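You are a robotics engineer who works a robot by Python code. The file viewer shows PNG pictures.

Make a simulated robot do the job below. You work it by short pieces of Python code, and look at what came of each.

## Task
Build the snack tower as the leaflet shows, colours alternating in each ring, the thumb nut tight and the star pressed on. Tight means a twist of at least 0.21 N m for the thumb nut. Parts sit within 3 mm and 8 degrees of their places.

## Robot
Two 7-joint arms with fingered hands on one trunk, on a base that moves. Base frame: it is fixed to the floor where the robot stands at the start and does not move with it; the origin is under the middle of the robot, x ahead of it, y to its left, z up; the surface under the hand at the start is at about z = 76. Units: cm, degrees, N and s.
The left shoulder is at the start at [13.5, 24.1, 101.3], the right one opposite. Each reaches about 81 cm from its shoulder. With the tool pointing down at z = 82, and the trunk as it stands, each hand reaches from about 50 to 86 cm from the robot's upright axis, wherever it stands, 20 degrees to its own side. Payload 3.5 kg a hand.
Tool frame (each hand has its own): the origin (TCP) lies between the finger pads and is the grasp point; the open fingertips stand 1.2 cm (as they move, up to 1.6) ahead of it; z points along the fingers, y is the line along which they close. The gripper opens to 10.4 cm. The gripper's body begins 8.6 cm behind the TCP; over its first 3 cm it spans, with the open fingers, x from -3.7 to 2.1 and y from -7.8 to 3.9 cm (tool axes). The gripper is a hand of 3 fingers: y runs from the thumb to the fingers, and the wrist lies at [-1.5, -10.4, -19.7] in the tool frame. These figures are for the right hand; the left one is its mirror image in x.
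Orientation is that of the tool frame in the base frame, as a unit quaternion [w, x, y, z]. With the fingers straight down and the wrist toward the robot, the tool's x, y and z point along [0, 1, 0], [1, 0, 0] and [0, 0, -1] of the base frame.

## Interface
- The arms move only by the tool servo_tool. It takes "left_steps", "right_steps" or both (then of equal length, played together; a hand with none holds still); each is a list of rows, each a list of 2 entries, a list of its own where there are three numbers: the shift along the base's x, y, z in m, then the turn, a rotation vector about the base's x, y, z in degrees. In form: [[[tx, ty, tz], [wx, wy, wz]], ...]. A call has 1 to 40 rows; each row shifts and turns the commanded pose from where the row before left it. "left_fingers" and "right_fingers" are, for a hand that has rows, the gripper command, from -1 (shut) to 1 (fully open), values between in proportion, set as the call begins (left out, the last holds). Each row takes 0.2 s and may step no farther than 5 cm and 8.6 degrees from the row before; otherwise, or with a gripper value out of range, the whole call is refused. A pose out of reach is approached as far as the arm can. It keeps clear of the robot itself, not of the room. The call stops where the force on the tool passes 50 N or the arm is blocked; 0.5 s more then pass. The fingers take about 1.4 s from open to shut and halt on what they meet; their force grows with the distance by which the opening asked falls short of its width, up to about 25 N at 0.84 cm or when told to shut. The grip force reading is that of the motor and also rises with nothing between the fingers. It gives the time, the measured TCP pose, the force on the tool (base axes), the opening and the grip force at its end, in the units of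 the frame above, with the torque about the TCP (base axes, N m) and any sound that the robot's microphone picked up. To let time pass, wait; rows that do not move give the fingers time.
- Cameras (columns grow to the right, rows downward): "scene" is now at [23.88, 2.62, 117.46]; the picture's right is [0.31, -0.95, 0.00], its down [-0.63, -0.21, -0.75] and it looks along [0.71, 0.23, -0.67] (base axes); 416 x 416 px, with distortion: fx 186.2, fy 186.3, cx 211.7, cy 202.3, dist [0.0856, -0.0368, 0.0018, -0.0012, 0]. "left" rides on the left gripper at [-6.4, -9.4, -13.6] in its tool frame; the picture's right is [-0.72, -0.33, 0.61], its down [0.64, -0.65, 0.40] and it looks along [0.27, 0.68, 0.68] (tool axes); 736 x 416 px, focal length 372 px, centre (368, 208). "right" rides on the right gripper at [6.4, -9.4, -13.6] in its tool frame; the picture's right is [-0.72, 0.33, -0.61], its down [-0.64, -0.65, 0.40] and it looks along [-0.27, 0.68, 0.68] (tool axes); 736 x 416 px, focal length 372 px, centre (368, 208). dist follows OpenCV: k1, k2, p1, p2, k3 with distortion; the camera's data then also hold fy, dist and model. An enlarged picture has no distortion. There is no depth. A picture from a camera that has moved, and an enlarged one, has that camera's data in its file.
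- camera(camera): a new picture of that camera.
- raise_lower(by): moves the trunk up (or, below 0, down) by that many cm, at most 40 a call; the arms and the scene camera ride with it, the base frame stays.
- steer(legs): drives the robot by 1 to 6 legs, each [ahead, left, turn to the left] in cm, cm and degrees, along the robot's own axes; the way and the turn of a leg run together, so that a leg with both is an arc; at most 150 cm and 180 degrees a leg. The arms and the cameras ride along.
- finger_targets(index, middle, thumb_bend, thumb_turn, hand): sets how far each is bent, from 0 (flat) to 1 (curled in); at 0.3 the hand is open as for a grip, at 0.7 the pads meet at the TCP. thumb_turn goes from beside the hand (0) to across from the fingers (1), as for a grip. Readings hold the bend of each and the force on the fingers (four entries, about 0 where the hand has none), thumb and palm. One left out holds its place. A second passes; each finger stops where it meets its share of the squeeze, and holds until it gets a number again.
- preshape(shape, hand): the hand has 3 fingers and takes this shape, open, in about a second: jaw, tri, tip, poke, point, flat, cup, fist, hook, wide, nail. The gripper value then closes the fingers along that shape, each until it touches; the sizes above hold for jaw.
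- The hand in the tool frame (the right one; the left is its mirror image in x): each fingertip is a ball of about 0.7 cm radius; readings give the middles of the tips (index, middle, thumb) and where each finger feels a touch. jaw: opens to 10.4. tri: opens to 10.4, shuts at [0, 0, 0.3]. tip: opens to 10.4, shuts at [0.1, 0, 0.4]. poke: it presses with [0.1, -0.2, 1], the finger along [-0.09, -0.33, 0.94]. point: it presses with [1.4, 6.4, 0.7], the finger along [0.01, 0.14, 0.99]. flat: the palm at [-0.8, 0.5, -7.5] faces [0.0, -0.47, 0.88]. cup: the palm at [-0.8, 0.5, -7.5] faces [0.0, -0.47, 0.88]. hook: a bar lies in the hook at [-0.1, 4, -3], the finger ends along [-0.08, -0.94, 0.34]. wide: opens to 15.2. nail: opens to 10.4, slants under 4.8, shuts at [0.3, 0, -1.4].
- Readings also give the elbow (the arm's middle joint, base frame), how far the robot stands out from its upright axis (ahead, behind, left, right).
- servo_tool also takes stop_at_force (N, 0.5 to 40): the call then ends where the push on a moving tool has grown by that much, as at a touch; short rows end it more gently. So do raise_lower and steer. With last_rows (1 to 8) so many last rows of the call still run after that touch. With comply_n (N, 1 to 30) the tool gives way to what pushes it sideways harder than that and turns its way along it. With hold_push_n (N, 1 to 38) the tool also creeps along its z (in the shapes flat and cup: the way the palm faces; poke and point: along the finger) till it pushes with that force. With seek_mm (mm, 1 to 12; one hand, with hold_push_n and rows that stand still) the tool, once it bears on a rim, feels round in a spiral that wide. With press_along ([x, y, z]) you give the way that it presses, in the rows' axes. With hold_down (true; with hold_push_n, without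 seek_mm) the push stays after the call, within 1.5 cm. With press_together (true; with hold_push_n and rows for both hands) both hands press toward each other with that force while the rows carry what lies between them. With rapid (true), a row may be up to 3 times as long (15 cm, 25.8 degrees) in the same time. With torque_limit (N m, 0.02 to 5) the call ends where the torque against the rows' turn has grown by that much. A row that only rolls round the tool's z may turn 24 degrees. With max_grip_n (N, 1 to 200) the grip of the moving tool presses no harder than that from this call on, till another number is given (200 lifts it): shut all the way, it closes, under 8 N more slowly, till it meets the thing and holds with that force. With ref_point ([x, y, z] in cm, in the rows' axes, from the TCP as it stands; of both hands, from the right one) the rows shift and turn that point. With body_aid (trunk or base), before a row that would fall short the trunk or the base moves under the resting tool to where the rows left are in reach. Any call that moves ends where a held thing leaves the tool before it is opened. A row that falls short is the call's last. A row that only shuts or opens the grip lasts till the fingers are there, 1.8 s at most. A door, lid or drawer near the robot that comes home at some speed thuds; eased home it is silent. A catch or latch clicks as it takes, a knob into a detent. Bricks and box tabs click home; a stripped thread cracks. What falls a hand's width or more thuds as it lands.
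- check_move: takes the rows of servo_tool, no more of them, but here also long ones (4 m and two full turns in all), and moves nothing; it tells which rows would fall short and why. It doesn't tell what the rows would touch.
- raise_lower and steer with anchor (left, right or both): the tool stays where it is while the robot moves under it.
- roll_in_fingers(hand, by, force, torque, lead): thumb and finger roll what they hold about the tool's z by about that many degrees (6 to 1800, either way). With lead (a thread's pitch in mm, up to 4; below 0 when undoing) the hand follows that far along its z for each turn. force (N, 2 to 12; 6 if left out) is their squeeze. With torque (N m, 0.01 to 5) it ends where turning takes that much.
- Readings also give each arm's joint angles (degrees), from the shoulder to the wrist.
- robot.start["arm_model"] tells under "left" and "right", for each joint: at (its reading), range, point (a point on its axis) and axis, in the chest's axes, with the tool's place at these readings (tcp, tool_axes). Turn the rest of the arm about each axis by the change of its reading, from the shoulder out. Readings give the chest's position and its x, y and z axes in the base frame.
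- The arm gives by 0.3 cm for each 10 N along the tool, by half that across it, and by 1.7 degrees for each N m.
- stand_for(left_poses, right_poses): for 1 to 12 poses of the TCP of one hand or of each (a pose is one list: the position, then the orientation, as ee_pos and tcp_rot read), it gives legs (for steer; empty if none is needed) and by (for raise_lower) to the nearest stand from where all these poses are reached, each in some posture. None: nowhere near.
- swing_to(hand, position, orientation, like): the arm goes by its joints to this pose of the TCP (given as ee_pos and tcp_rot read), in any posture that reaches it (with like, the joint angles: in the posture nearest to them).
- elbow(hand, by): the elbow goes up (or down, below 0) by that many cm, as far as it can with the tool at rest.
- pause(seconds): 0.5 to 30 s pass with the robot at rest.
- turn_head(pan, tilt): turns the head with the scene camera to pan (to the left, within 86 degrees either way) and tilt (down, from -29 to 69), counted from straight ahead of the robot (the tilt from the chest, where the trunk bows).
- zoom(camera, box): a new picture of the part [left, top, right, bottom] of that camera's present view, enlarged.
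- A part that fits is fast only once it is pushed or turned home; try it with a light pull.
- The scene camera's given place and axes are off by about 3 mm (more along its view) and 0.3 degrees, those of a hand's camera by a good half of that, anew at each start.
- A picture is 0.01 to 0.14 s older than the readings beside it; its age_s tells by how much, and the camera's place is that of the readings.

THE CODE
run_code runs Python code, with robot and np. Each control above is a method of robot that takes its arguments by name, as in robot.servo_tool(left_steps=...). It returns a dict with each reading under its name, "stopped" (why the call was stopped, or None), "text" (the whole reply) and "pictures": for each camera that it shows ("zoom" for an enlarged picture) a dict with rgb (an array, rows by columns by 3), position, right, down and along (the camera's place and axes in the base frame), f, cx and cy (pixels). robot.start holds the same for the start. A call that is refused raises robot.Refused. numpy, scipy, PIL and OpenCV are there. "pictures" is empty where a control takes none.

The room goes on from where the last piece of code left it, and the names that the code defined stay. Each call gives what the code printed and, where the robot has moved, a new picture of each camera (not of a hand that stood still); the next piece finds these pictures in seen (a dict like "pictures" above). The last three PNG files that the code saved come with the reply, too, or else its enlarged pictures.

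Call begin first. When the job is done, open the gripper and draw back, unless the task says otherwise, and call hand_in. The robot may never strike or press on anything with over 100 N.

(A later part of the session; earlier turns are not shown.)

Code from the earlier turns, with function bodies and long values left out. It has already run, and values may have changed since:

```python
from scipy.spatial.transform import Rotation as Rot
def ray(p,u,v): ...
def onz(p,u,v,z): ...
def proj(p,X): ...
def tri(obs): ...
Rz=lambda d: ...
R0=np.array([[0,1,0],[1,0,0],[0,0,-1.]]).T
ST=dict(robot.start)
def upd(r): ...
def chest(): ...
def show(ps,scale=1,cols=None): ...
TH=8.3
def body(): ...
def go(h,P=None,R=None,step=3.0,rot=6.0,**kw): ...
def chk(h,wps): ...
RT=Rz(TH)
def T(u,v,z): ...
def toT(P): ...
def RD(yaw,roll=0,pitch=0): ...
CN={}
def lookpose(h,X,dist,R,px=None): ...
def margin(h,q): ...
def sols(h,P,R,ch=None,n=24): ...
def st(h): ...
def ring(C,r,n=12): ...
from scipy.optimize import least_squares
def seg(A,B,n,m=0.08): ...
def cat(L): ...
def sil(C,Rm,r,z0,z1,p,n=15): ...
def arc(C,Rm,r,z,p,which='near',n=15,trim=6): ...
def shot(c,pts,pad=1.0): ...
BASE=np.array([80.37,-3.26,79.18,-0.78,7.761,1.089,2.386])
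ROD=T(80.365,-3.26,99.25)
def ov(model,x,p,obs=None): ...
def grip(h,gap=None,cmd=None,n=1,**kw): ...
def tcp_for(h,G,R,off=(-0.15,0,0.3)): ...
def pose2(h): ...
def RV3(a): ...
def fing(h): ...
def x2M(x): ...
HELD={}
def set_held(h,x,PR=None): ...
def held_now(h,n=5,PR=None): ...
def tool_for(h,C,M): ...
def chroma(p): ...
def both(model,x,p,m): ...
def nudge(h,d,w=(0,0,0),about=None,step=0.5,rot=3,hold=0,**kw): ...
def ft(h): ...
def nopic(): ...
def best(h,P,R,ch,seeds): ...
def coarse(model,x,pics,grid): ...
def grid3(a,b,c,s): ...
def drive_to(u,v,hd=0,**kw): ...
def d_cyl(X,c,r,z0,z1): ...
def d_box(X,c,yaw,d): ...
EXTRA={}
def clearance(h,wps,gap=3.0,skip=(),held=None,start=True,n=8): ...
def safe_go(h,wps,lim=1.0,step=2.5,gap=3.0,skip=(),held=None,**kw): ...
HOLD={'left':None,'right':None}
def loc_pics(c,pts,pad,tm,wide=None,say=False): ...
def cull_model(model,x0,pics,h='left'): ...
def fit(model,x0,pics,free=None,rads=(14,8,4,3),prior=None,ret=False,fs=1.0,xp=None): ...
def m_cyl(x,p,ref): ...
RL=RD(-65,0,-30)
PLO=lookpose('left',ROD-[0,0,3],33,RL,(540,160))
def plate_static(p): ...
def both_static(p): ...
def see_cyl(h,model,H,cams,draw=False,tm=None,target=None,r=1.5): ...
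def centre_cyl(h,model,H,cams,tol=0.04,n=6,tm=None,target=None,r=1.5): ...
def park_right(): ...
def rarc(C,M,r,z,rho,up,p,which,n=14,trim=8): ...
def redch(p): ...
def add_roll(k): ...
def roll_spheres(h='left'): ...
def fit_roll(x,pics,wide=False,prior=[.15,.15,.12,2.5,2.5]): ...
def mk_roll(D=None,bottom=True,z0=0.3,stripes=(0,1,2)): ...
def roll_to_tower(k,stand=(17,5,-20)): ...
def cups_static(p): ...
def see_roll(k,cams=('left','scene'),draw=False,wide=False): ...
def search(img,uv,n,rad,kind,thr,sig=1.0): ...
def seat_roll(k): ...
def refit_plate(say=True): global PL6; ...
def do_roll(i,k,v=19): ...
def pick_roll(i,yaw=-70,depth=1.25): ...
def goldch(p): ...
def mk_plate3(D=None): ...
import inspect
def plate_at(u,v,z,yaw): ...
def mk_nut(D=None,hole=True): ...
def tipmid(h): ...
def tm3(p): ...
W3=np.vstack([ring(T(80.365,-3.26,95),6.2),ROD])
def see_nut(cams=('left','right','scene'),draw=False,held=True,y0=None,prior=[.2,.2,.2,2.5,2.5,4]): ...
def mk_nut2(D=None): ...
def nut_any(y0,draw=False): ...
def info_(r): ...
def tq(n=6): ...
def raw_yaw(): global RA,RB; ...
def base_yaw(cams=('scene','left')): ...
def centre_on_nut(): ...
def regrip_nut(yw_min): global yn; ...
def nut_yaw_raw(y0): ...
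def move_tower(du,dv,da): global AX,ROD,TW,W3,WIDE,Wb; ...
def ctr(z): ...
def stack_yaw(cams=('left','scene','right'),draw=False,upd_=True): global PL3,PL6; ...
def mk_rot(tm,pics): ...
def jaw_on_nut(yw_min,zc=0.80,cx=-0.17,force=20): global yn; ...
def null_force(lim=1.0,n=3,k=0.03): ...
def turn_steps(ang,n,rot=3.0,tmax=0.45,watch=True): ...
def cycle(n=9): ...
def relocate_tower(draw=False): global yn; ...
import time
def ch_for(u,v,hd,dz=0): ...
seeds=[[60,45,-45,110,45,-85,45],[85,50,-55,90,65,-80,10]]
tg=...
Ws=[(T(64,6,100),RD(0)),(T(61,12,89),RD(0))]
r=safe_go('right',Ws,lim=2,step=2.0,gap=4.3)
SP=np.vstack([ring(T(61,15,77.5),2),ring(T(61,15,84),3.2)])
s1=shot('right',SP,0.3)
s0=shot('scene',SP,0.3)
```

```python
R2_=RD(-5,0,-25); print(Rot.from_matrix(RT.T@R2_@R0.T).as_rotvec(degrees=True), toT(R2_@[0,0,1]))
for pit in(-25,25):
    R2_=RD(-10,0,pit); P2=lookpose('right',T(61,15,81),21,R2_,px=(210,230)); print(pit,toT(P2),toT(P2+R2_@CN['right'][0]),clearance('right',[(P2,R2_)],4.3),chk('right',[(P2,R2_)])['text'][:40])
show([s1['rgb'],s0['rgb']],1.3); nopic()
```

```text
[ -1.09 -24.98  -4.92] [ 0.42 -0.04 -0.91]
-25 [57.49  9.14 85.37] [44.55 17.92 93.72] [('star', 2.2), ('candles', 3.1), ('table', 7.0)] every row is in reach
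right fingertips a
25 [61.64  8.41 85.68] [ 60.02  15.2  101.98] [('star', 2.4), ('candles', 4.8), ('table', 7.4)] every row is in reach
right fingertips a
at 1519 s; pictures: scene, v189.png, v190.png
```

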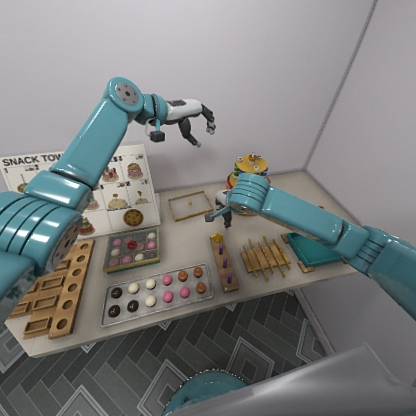

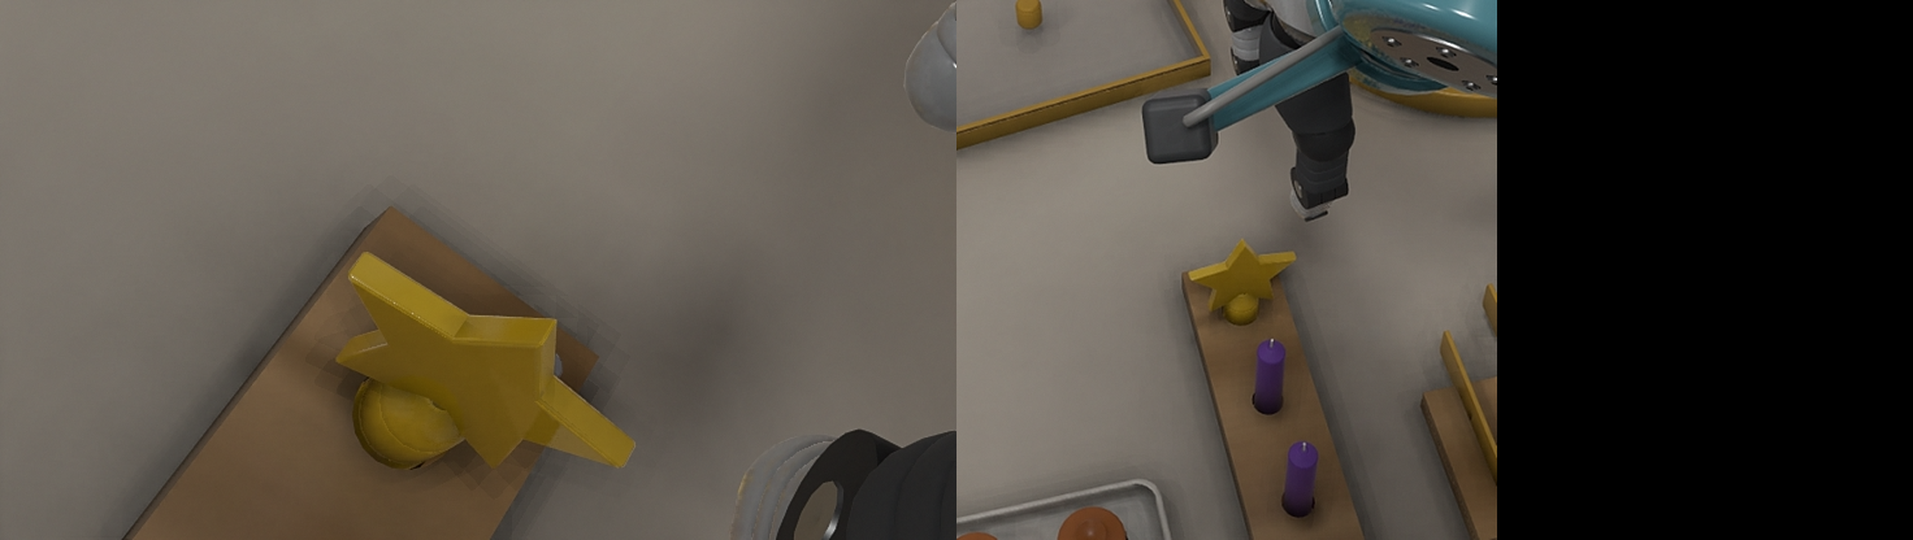

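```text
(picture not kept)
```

```python
R2_=RD(-10,0,-25); P2=lookpose('right',T(61,15,81),22,R2_,px=(210,230))
r=safe_go('right',[(P2,R2_)],lim=2,step=1.5,gap=4.3); st('right')
SP=np.vstack([ring(T(61,15,77.5),1.5),ring(T(61,15,83),3.0)])
s2=shot('right',SP,0.2)
show([s2['rgb'],s1['rgb']],2,cols=1); nopic()
```

```text
right T [56.64  9.27 85.93] rv [ -1.9 -25.2  -9.6] F [-0.4, 0.4, 0.6] gap 4.31 grip 0.0 q [ 30  41 -61 130 -22 -88  78] elb [ 28.8 -15.3  96.7] wr [38.9 10.7 99.3]
at 1520 s; pictures: scene, right, v191.png, v192.png
```

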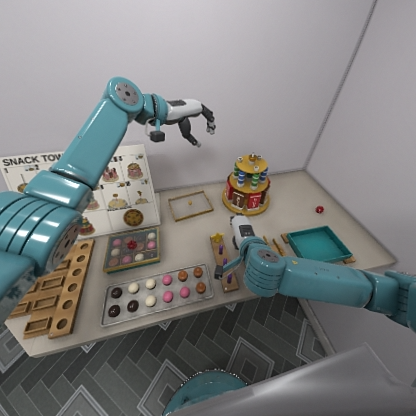

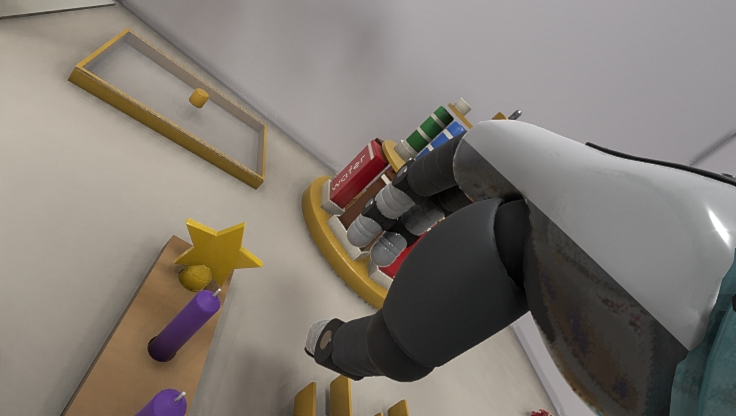

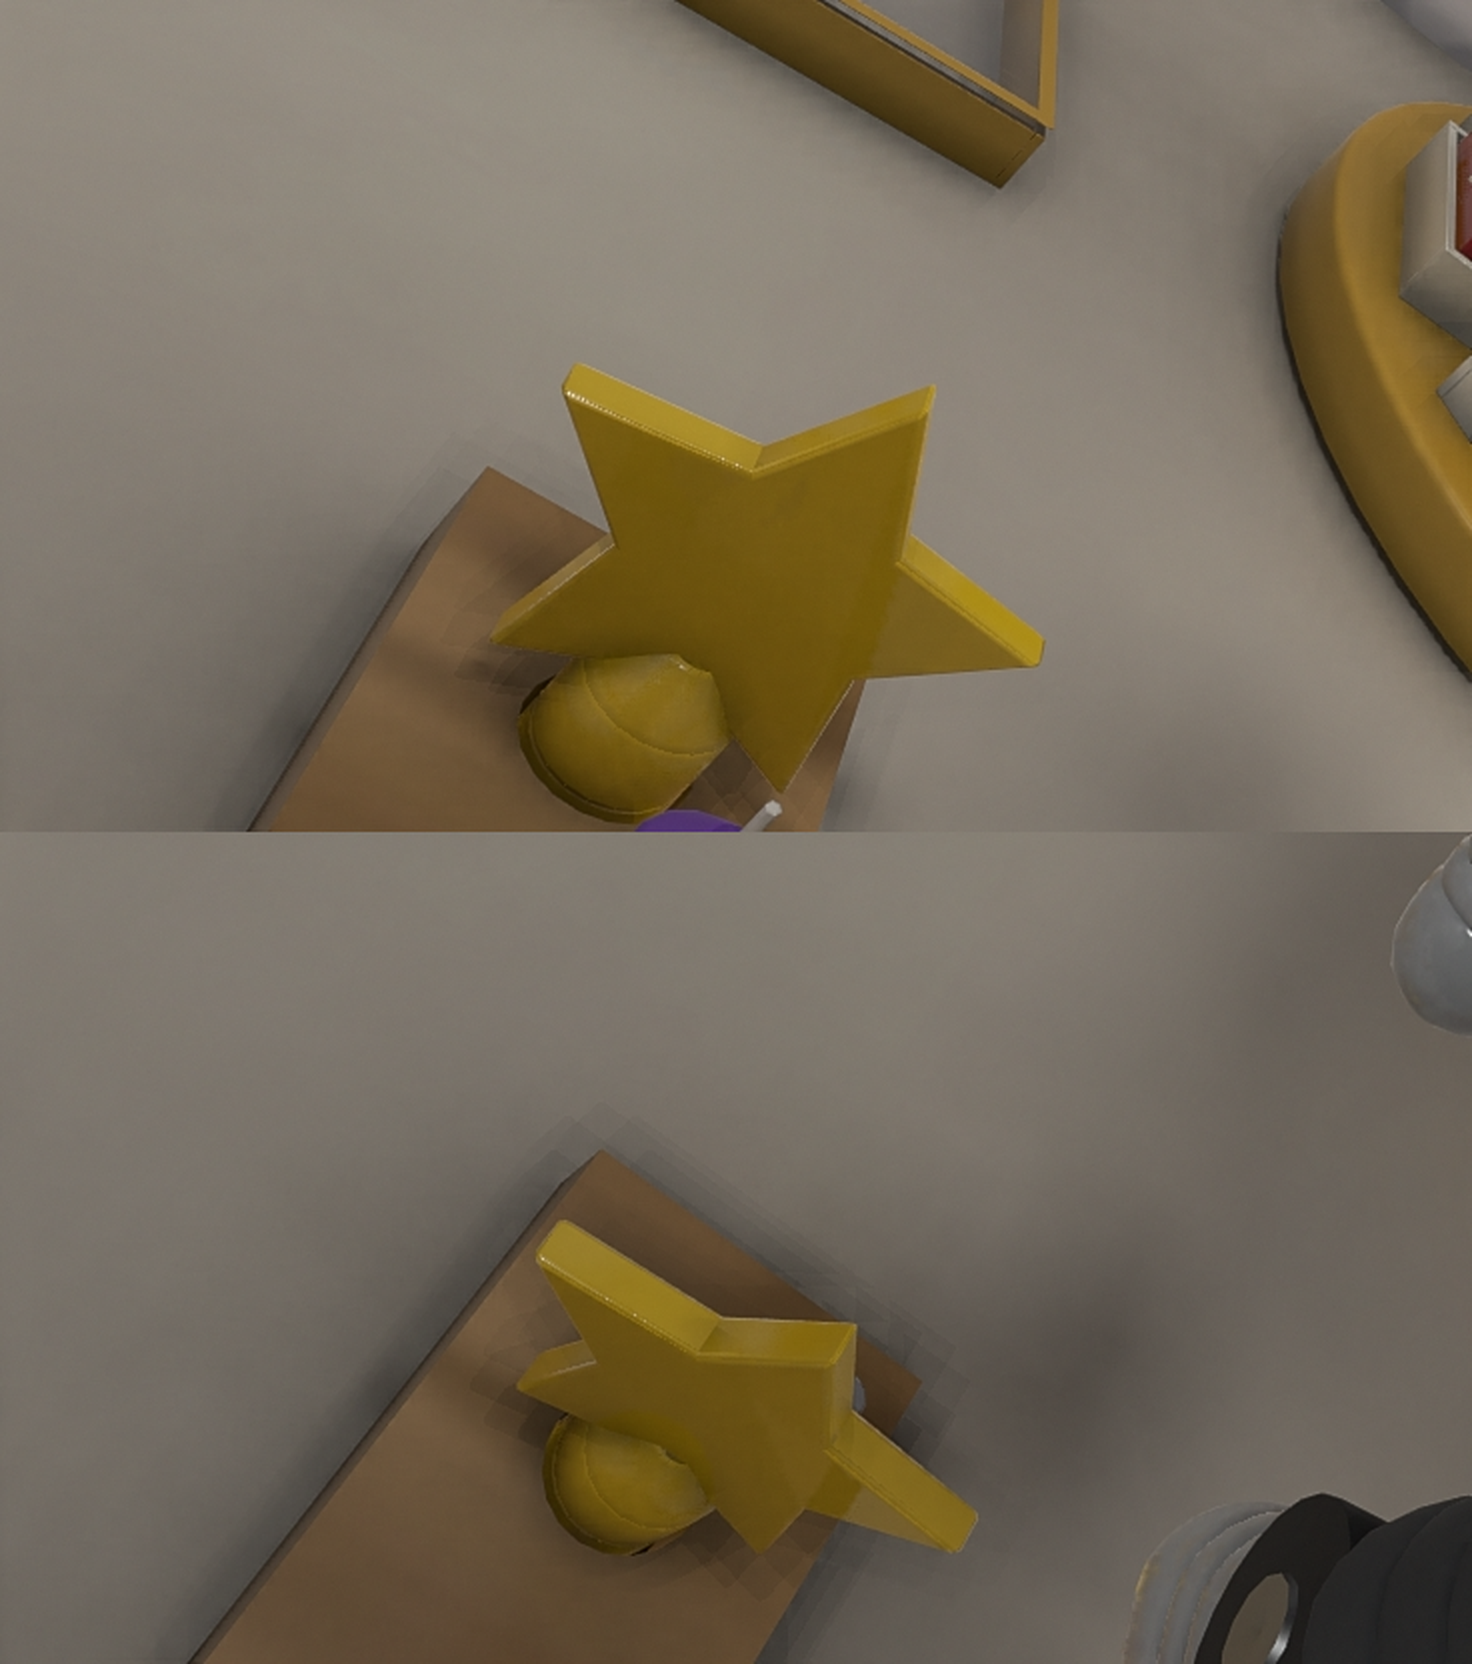

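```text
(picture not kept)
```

```python
A2=np.array([(563,388),(755,473),(928,415),(900,562),(1037,666),(857,680),(782,793),(492,642),(617,546)])/2
A1=np.array([(538,427),(700,525),(832,535),(828,620),(958,722),(808,678),(760,722),(519,556),(597,530)])/2
idx=[2,1,0,9,8,7,6,4,3]   # k*36 deg from top toward +y (left)
def star_pts(x,D,side=-1):
    C,M=x2M(x[:6]); out=[]
    for k in range(10):
        r=D[0] if k%2==0 else D[1]; a=np.radians(36*k); out.append(C+M@[side*D[2]/2,r*np.sin(a),r*np.cos(a)])
    return np.array(out)
def res(x): 
    V=star_pts(x,[x[6],x[7],0.55])[idx]; return np.r_[(proj(s2,V)-A2).ravel(),(proj(s1,V)-A1).ravel()]
s=least_squares(res,[61,15,81.5,0,0,0,2.6,1.2]); print(s.x,np.abs(s.fun).mean())
def mk_star(D=None,stem=(-2.9,-2.0),bottom=False):
    def m(x,p,ref):
        d=D if D is not None else x[6:10]; dr=D if D is not None else ref[6:10]
        Cr,Mr=x2M(ref[:6]); cam=Mr.T@(np.array(p['position'])-Cr); sg=1 if cam[0]>0 else -1
        F=star_pts(x,d,sg); B=star_pts(x,d,-sg); L0=(star_pts(ref,dr,0)-Cr)@Mr
        vis=[]
        for k in range(10):
            a,b=L0[k],L0[(k+1)%10]; t=b-a; n=np.array([0,-t[2],t[1]]); n*=np.sign(n@(a+b)); vis.append((cam-a)@n>0)
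        E=[]
        for k in range(10):
            if k in(4,5): continue
            V=B if vis[k] else F; a,b=V[k],V[(k+1)%10]
            if k%2: a,b=b,a
            E.append(seg(a,a+(b-a)*0.65,5,0.12))
        for k in (0,2,8,4,6):
            if vis[k]!=vis[k-1]: E.append(seg(F[k],B[k],2,0.3))
        L=[(*cat(E),chroma,'edge',2)]
        C,M=x2M(x[:6])
        if stem: L.append((*sil(C,M,d[3],stem[0],stem[1],p,6),chroma,'edge',2))
        if bottom: L.append((*arc(C,M,d[3],-d[4] if D is not None else -x[10],p,'near',12),chroma,'edge',2))
        return L
    return m
ms0=mk_star(stem=(-2.7,-2.1))
xs,info=fit(ms0,np.r_[s.x,0.55,0.8],[s1,s2,s0],rads=(8,5,3)); print(xs,info)
show([ov(ms0,xs,p) for p in(s1,s2,s0)],1.3,cols=2); nopic()
```

```text
[61.12 13.81 79.86  0.11 -0.43  0.16  2.54  1.29] 0.5121221258098474
[61.06 13.83 79.85  0.03 -0.06  0.23  2.56  1.28  0.43  0.79] {'n': 165, 'inl': 136, 'med': 0.38}
at 1520 s; pictures: v193.png, v194.png
```

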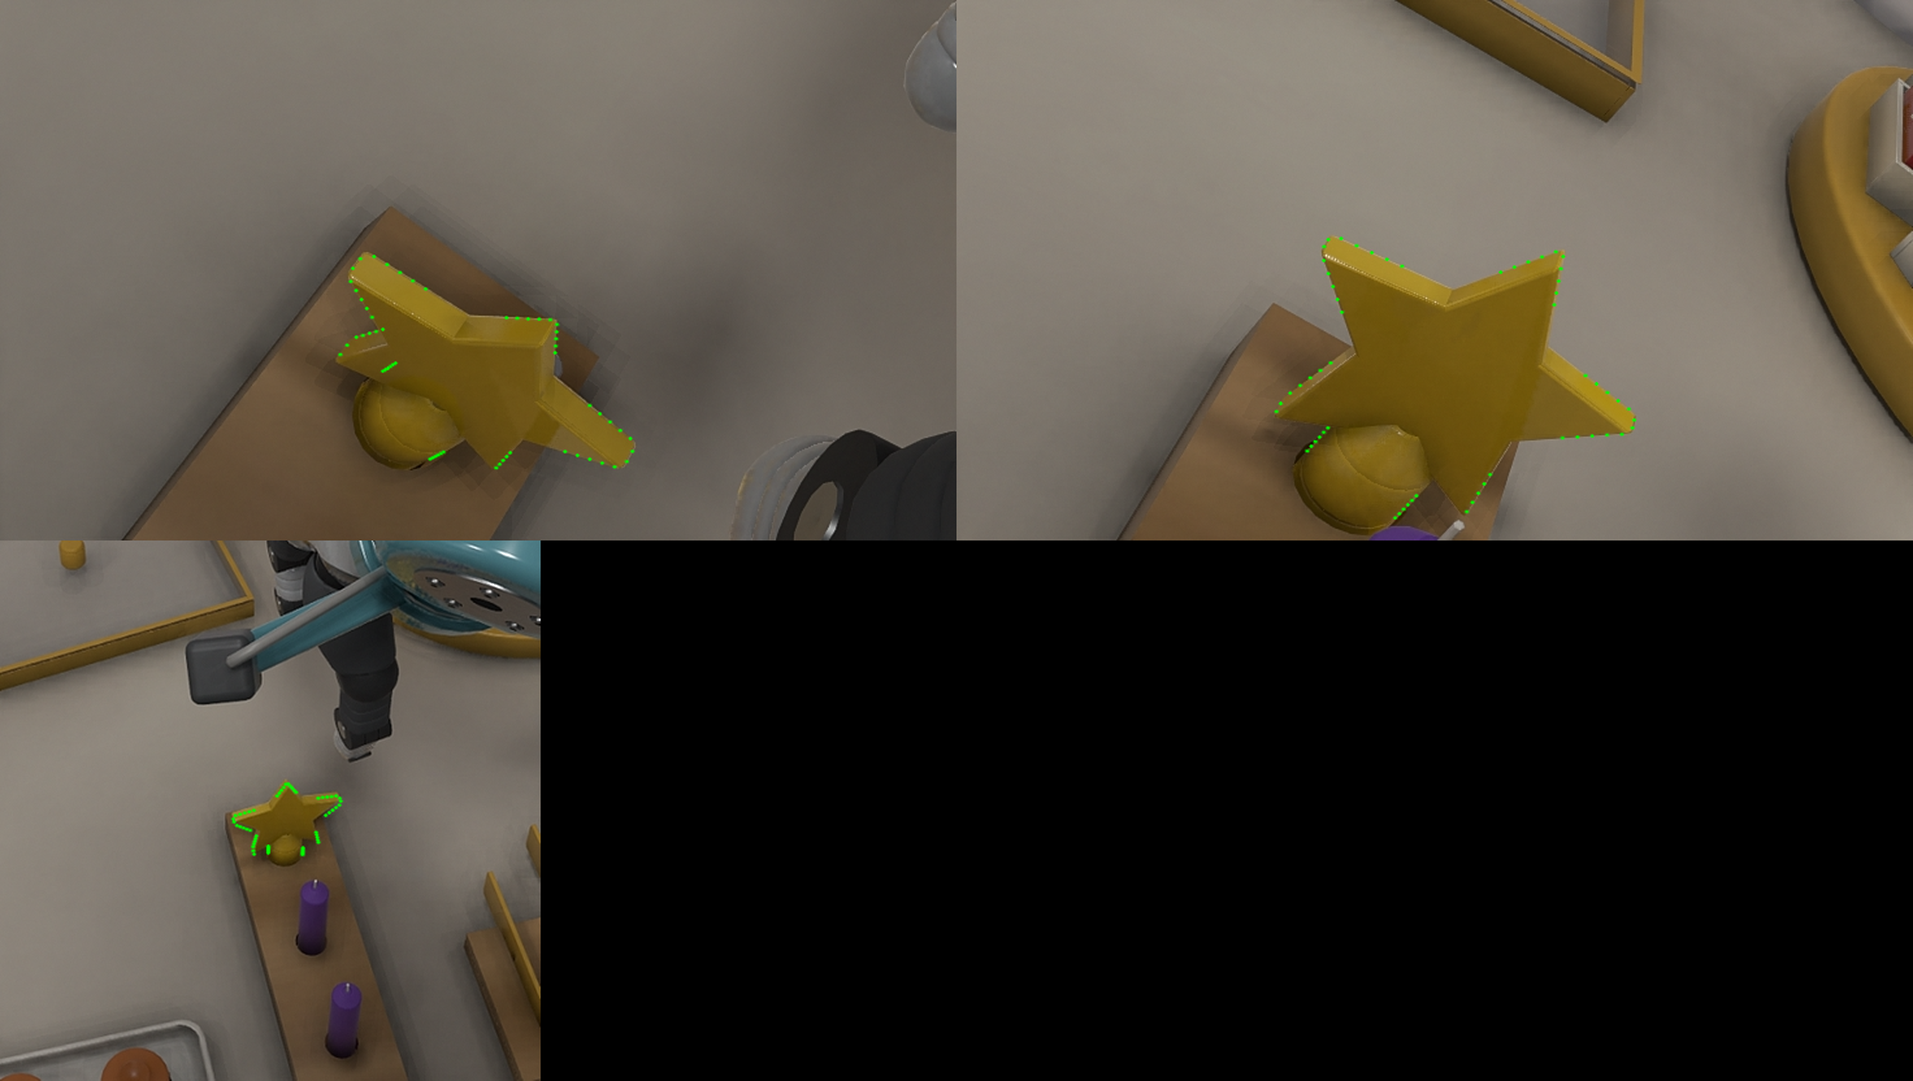

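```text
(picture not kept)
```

```python
DS=[2.56,1.28,0.43,0.79]
CP=np.vstack([ring(T(56,13.9,77.3),1.0),ring(T(56,13.9,83),1.0)])
c2=shot('right',CP,0.3); c0=shot('scene',np.vstack([CP,T(46,13.9,77),T(46,13.9,83)]),0.5)
show([c2['rgb'],c0['rgb']],2,cols=1); nopic()
```

```text
at 1520 s; pictures: v195.png, v196.png
```

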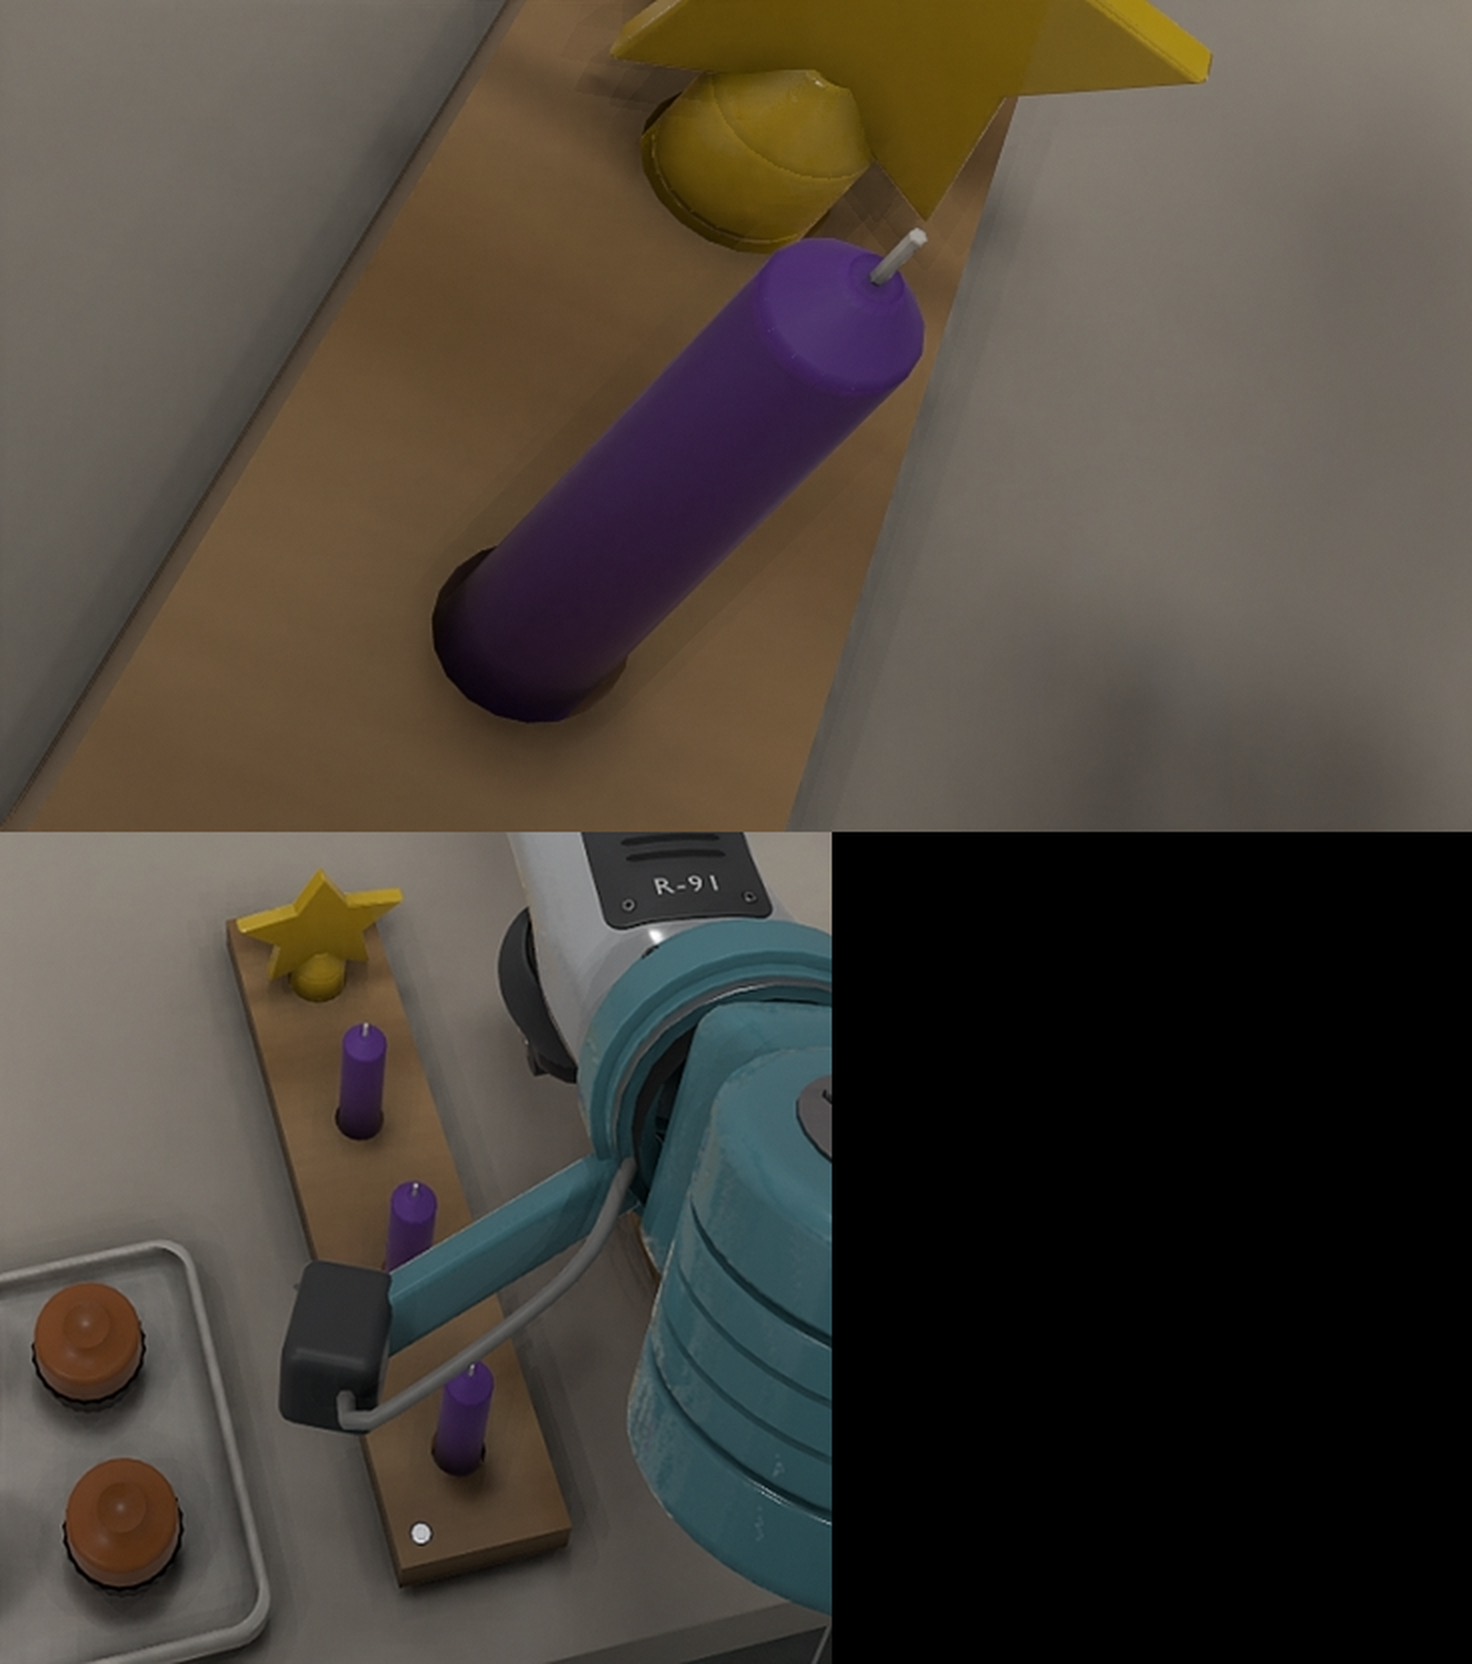

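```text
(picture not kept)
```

```python
def zon(p,u,v,uv):
    o,d=ray(p,u,v); o=toT(o); d=toT(d); t=(np.array(uv)-o[:2])@d[:2]/(d[:2]@d[:2]); return o+t*d
h0=zon(c2,737/2,165/2,xs[:2]); print('star hole',h0)
hb=toT(onz(c2,530/2,632/2,h0[2])); print('candle hole',hb)
for nm,px in dict(shoulder=(842,315),top=(878,280),wick=(918,237)).items(): print(nm,zon(c2,px[0]/2,px[1]/2,hb[:2]))
zt=zon(c2,878/2,280/2,hb[:2])[2]
for px in[(366,1036-832),(416,1194-832),(472,1374-832)]: print(toT(onz(c0,px[0]/2,px[1]/2,zt)))
print(toT(tri([(c2,878/2,280/2),(c0,366/2,204/2)])[0]))
nopic()
```

```text
star hole [61.07 13.86 77.16]
candle hole [56.2  13.83 77.16]
shoulder [56.19 13.82 81.18]
top [56.19 13.81 81.6 ]
wick [56.19 13.82 82.08]
[56.36 13.82 81.6 ]
[51.62 13.78 81.6 ]
[46.8  13.76 81.6 ]
[56.56 13.72 81.24]
at 1520 s; pictures: v197.png
```

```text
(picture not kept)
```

```python
CAND=[np.array([56.25,13.82]),np.array([51.45,13.8]),np.array([46.65,13.78])]
EXTRA['candles']=lambda X:np.min([d_cyl(X,c,0.62,76,82.1) for c in CAND if c is not None],0)
EXTRA['star']=lambda X:d_box(X,np.array([61.06,13.83,76.]),0,[0.5,5.0,6.45])
EXTRA['crack']=lambda X:d_box(X,np.array([53.9,13.83,76.]),0,[19.4,4.6,1.2])
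ms=mk_star(DS,stem=(-2.6,-2.1))
Rs=RD(0.2); G=T(xs[0],xs[1],80.15); Pg=tcp_for('right',G,Rs,off=(-0.2,0,0.33))
grip('right',gap=2.0,n=3)
print(clearance('right',[(Pg+[0,0,4],Rs),(Pg,Rs)],2.0,skip=('star',),start=False))
r=safe_go('right',[(T(59,11,88),RD(-4,0,-10)),(Pg+[0,0,4.5],Rs)],lim=0.8,step=1.5,gap=2.0); st('right')
z=shot('right',np.vstack([ring(T(61,13.8,77.5),1),ring(T(61,13.8,81.5),2.8)]),0.2)
ys,info=fit(ms,xs[:6],[z],free=[0,1,5],rads=(10,6,3)); print(ys,info)
G=T(ys[0],ys[1],80.15); Pg=tcp_for('right',G,Rs,off=(-0.2,0,0.33))
r=go('right',Pg,Rs,step=0.3,stop_at_force=2); print(r['stopped']); ft('right')
z=shot('right',np.vstack([ring(T(61,13.8,77.5),1),ring(T(61,13.8,81.5),2.8)]),0.2)
ys,info=fit(ms,ys,[z],free=[0,1,5],rads=(8,5,3)); P,R=pose2('right'); print(ys,info,'in tool',R.T@(T(*ys[:3])-P)); fing('right')
show([ov(ms,ys,z)],1.5); nopic()
```

```text
[('candles', 0.7), ('crack', 2.1), ('table', 3.3)]
right T [61.03 13.88 84.83] rv [-0.3  0.2 -0.3] F [-0.5, 0.7, -0.3] gap 2.08 grip 0.2 q [ 46  31 -54 112  18 -88  58] elb [ 36.3 -10.5  98.5] wr [ 50.8  12.6 104.6]
[61.09 13.78 79.85  0.03 -0.06  0.04] {'n': 38, 'inl': 37, 'med': 0.21}
None
right [61.08 14.16 80.44] F [-0.96  0.34 -0.2 ] T [ 0.02 -0.02  0.01] gap 2.08 [0.0, 0.1, 0.0, 0.0, 0.0, 0.1]
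[61.24 13.81 79.85  0.03 -0.06 -0.17] {'n': 19, 'inl': 13, 'med': 0.59} in tool [-0.31  0.17  0.54]
right gap 2.08 grip 0.1 ff [0.0, 0.1, 0.0, 0.0, 0.0, 0.1] tips [[0.7, 1.72, 0.46], [-1.12, 1.69, 0.31], [-0.02, -1.82, 0.26]] F [-1.0, 0.2, -0.2]
at 1527 s; pictures: scene, right, v198.png, v199.png
```

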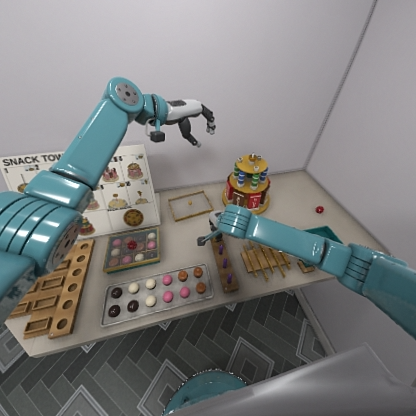

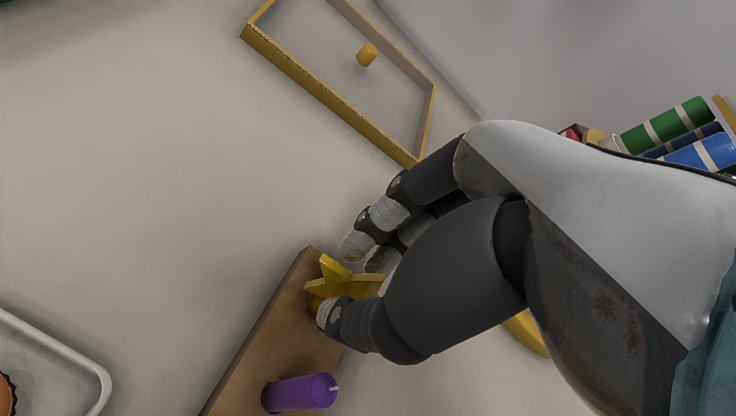

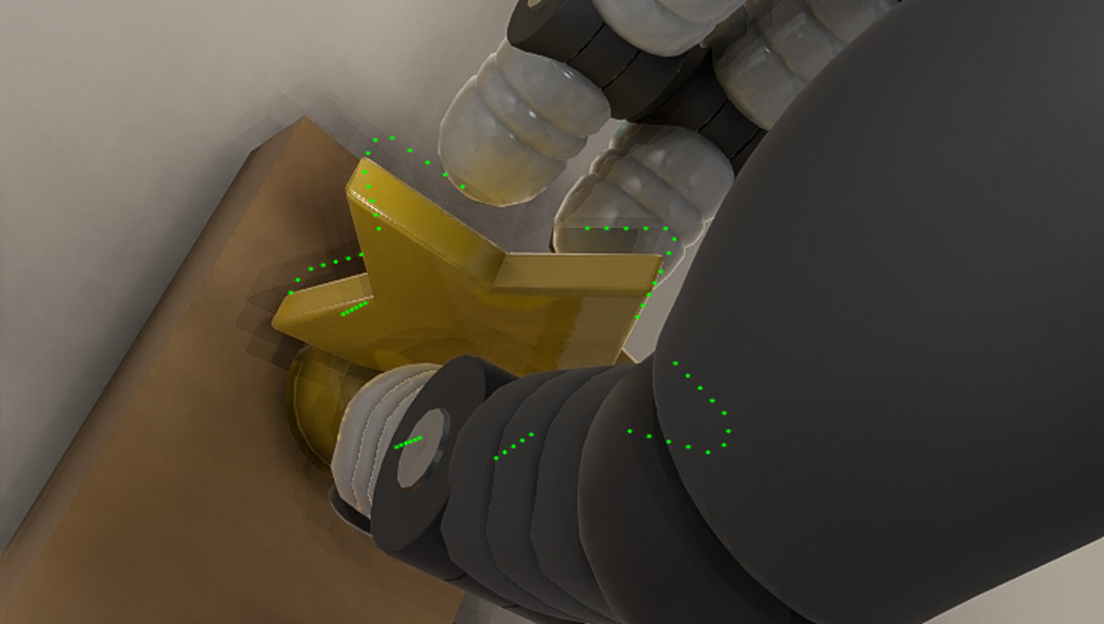

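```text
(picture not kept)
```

```python
best_=[]
for du in(-0.2,-0.1,0,0.1):
    for dv in(-0.1,0.1):
        x0=np.r_[61.07+du,13.8+dv,79.85,0,0,0.1]; m=cull_model(ms,x0,[z],'right')
        y,info=fit(m,x0,[z],free=[0,1],rads=(12,6,3)); best_.append((info['inl'],y,info))
best_.sort(key=lambda t:-t[0]); print(best_[:3]); ys=best_[0][1]
P,R=pose2('right'); print('in tool',R.T@(T(*ys[:3])-P))
show([ov(ms,ys,z)],1.5); nopic()
```

```text
[(31, array([60.89, 13.84, 79.85,  0.  ,  0.  ,  0.1 ]), {'n': 31, 'inl': 31, 'med': 0.3}), (31, array([60.89, 13.84, 79.85,  0.  ,  0.  ,  0.1 ]), {'n': 31, 'inl': 31, 'med': 0.3}), (31, array([60.89, 13.84, 79.85,  0.  ,  0.  ,  0.1 ]), {'n': 31, 'inl': 31, 'med': 0.3})]
in tool [-0.29 -0.18  0.54]
at 1527 s; pictures: v200.png, v201.png
```

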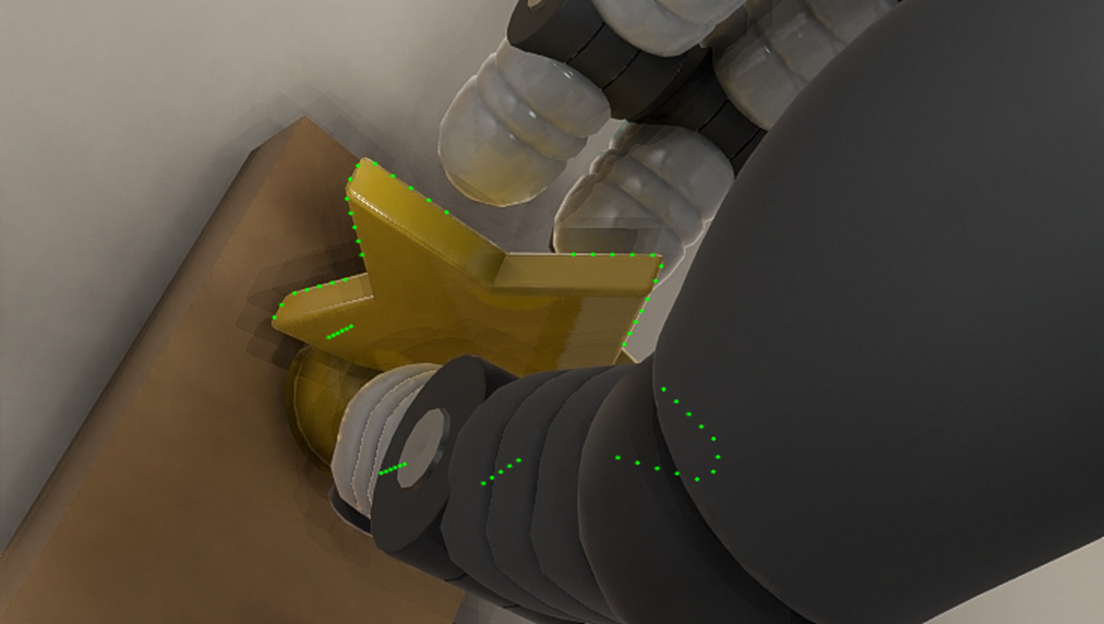

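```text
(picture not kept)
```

```python
nudge('right',[-0.08,-0.06,0],hold=2)
r=grip('right',cmd=-1,max_grip_n=14,n=7); fing('right')
P,R=pose2('right'); HELD['right']=(np.array([-0.23,-0.05,0.54]),R.T@RV3([0,0,0.1]))
r=nudge('right',[0,0,1.6],step=0.15,stop_at_force=4); print(r['stopped']); ft('right')
if not r['stopped']:
    r=nudge('right',[0,0,3.5],step=0.5,hold=2); ft('right')
def fit_held2(h,model,n=6,r=2.8,H=(-3.8,2.6),prior=[.15,.15,.15,3,3,3],grid=0.2,draw=True,free=None):
    PR=pose2(h); yh=held_now(h,n,PR); C=T(*yh[:3]); z=shot(h,np.vstack([ring(C,r),C+[0,0,H[0]],C+[0,0,H[1]]]),0.2)
    m=cull_model(model,yh,[z],h); y0=coarse(m,yh,[z],grid3(grid,grid,0,0.05))
    y,info=fit(m,y0,[z],free=free,rads=(8,5,3),prior=prior[:n],xp=yh); set_held(h,y,PR); print('held',y,'change',y-yh,info,'in tool',HELD[h][0])
    if draw: show([ov(model,y,z)],1.5)
    return y,z
y,z=fit_held2('right',ms); fing('right'); nopic()
```

```text
right gap 0.12 grip 13.8 ff [8.8, 4.1, 0.0, 0.0, 12.9, 0.1] tips [[0.59, 0.64, 0.33], [-1.07, 0.7, 0.29], [0.01, -0.81, 0.28]] F [0.1, 0.3, 0.7]
None
right [60.91 14.17 82.11] F [-0.11 -0.08 -0.3 ] T [ 0.02  0.03 -0.01] gap 0.12 [8.9, 4.1, 0.0, 0.0, 12.9, 0.1]
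right [60.91 14.13 85.71] F [-0.21 -0.07 -0.1 ] T [-0.02 -0.01  0.01] gap 0.12 [8.9, 4.1, 0.0, 0.0, 12.8, 0.0]
held [60.95 13.76 85.17 -0.68  2.63  0.97] change [ 0.09 -0.02  0.03 -0.68  2.66  0.93] {'n': 32, 'inl': 32, 'med': 0.26} in tool [-0.25  0.04  0.51]
right gap 0.12 grip 14.1 ff [8.9, 4.1, 0.0, 0.0, 12.8, 0.0] tips [[0.59, 0.64, 0.33], [-1.07, 0.7, 0.29], [0.01, -0.81, 0.28]] F [-0.2, -0.1, -0.1]
at 1535 s; pictures: scene, right, v202.png, v203.png
```

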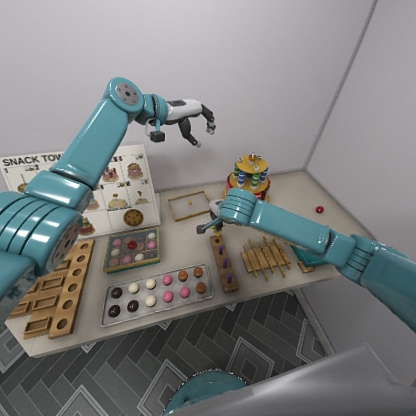

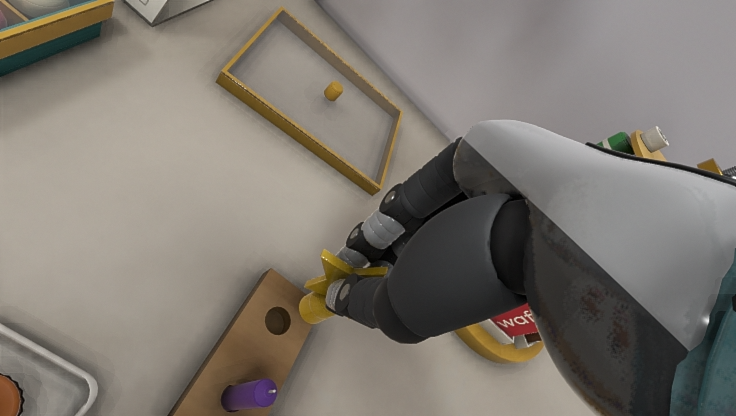

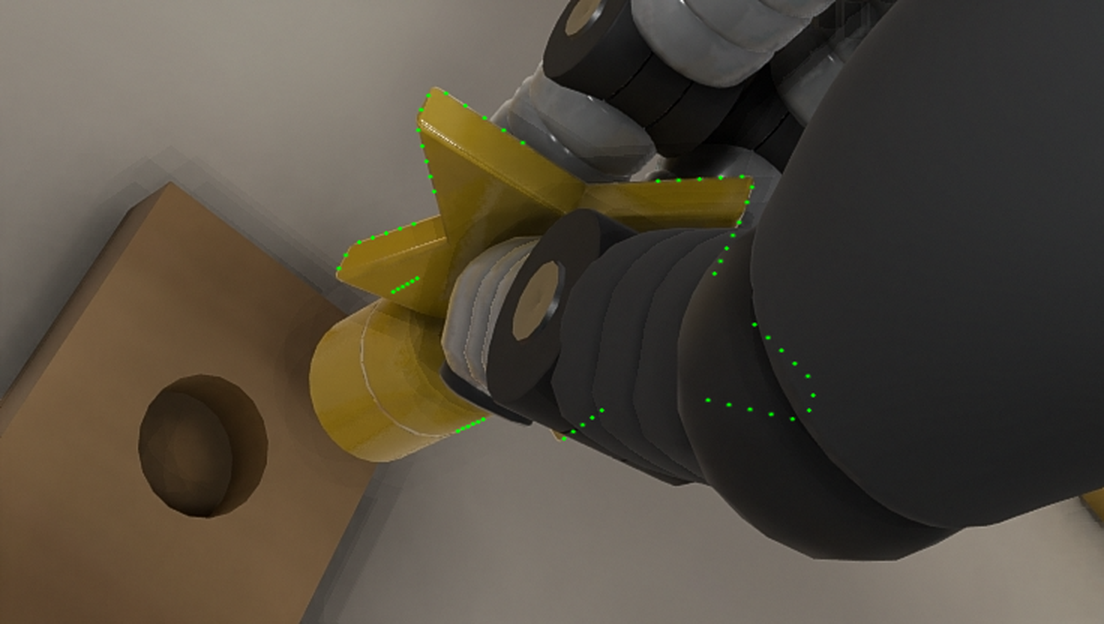

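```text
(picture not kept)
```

```python
del EXTRA['star']
c,m=HELD['right']; HOLD['right']=np.array([np.r_[c+m@[0,0,zz],0.85] for zz in(-3.2,-2.4,-1.6)]+[np.r_[c+m@[0,yy,0],1.3] for yy in(-1.4,0,1.4)])
r=safe_go('right',[(T(61,13,95),RD(0)),(T(63,3,109),RD(0))],lim=1.0,step=2.0,gap=0.3,held=HOLD['right'])
drive_to(18,26,2); st('right'); st('left')
PLO2=PLO+RT@np.array([0,-0.8,1.0])
r=safe_go('left',[(PLO2,RL)],lim=3,step=2.0,gap=3.5); st('left')
upd(robot.turn_head(pan=-30,tilt=34))
def star_at(dz,yaw=None,d=(0,0)):
    C,M=x2M(np.array([BASE[0]+d[0],BASE[1]+d[1],99.25+dz,0,0,BASE[3] if yaw is None else yaw])); return tool_for('right',C,M)
r=safe_go('right',[star_at(9),star_at(5.5)],lim=0.8,step=1.5,gap=0.3,held=HOLD['right']); st('right')
PR=pose2('right'); yh=held_now('right',6,PR); C=T(*yh[:3]); pts=np.vstack([ring(C,2.7),C+[0,0,2.6],ring(ROD-[0,0,2],1.3)])
pics=[loc_pics(c,pts,0.2,tm3,wide=W3,say=True) for c in('left','right','scene')]
show([both(ms,yh,p,tm3) for p in pics],1.3,cols=2); nopic()
```

```text
base now (table) [18.11 25.86] 2.0
right T [ 71.15   2.69 108.91] rv [-0.2  0.1  0.3] F [-0.5, -0.9, -0.1] gap 0.12 grip 14.1 q [  77   47  -42  114   56 -104   48] elb [ 48.  -17.9 112.9] wr [ 60.9   1.2 128.7]
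left T [ 84.04  14.39 109.45] rv [-17.3 -26.6 -63.7] F [0.0, 0.4, -0.1] gap 3.52 grip 0.1 q [ 83 -11 -32  41  71 -57 -41] elb [ 53.5  44.  113.5] wr [ 77.6  32.2 121.2]
left T [ 83.87  13.64 104.52] rv [-17.3 -26.6 -63.7] F [1.2, -0.6, 1.0] gap 3.52 grip 0.2 q [ 80  -8 -43  40  82 -49 -44] elb [ 53.3  44.6 111.9] wr [ 77.5  31.3 116.3]
right T [ 80.4   -3.94 105.37] rv [ 0.6 -2.5 -1.7] F [-0.2, -0.1, -0.4] gap 0.12 grip 13.8 q [ 74  47 -42  93  50 -86  33] elb [ 47.7 -18.  111.6] wr [ 69.1  -5.4 124.5]
  left [ 0.05  0.02  0.08 -0.03  0.01  0.03] {'n': 222, 'inl': 202, 'med': 0.3}
  right [ 0.05  0.11 -0.01  0.   -0.06  0.04] {'n': 245, 'inl': 221, 'med': 0.26}
  scene [ 0.08  0.02  0.07 -0.05  0.04  0.04] {'n': 362, 'inl': 340, 'med': 0.25}
at 1544 s; pictures: scene, right, left, v204.png, v205.png
```

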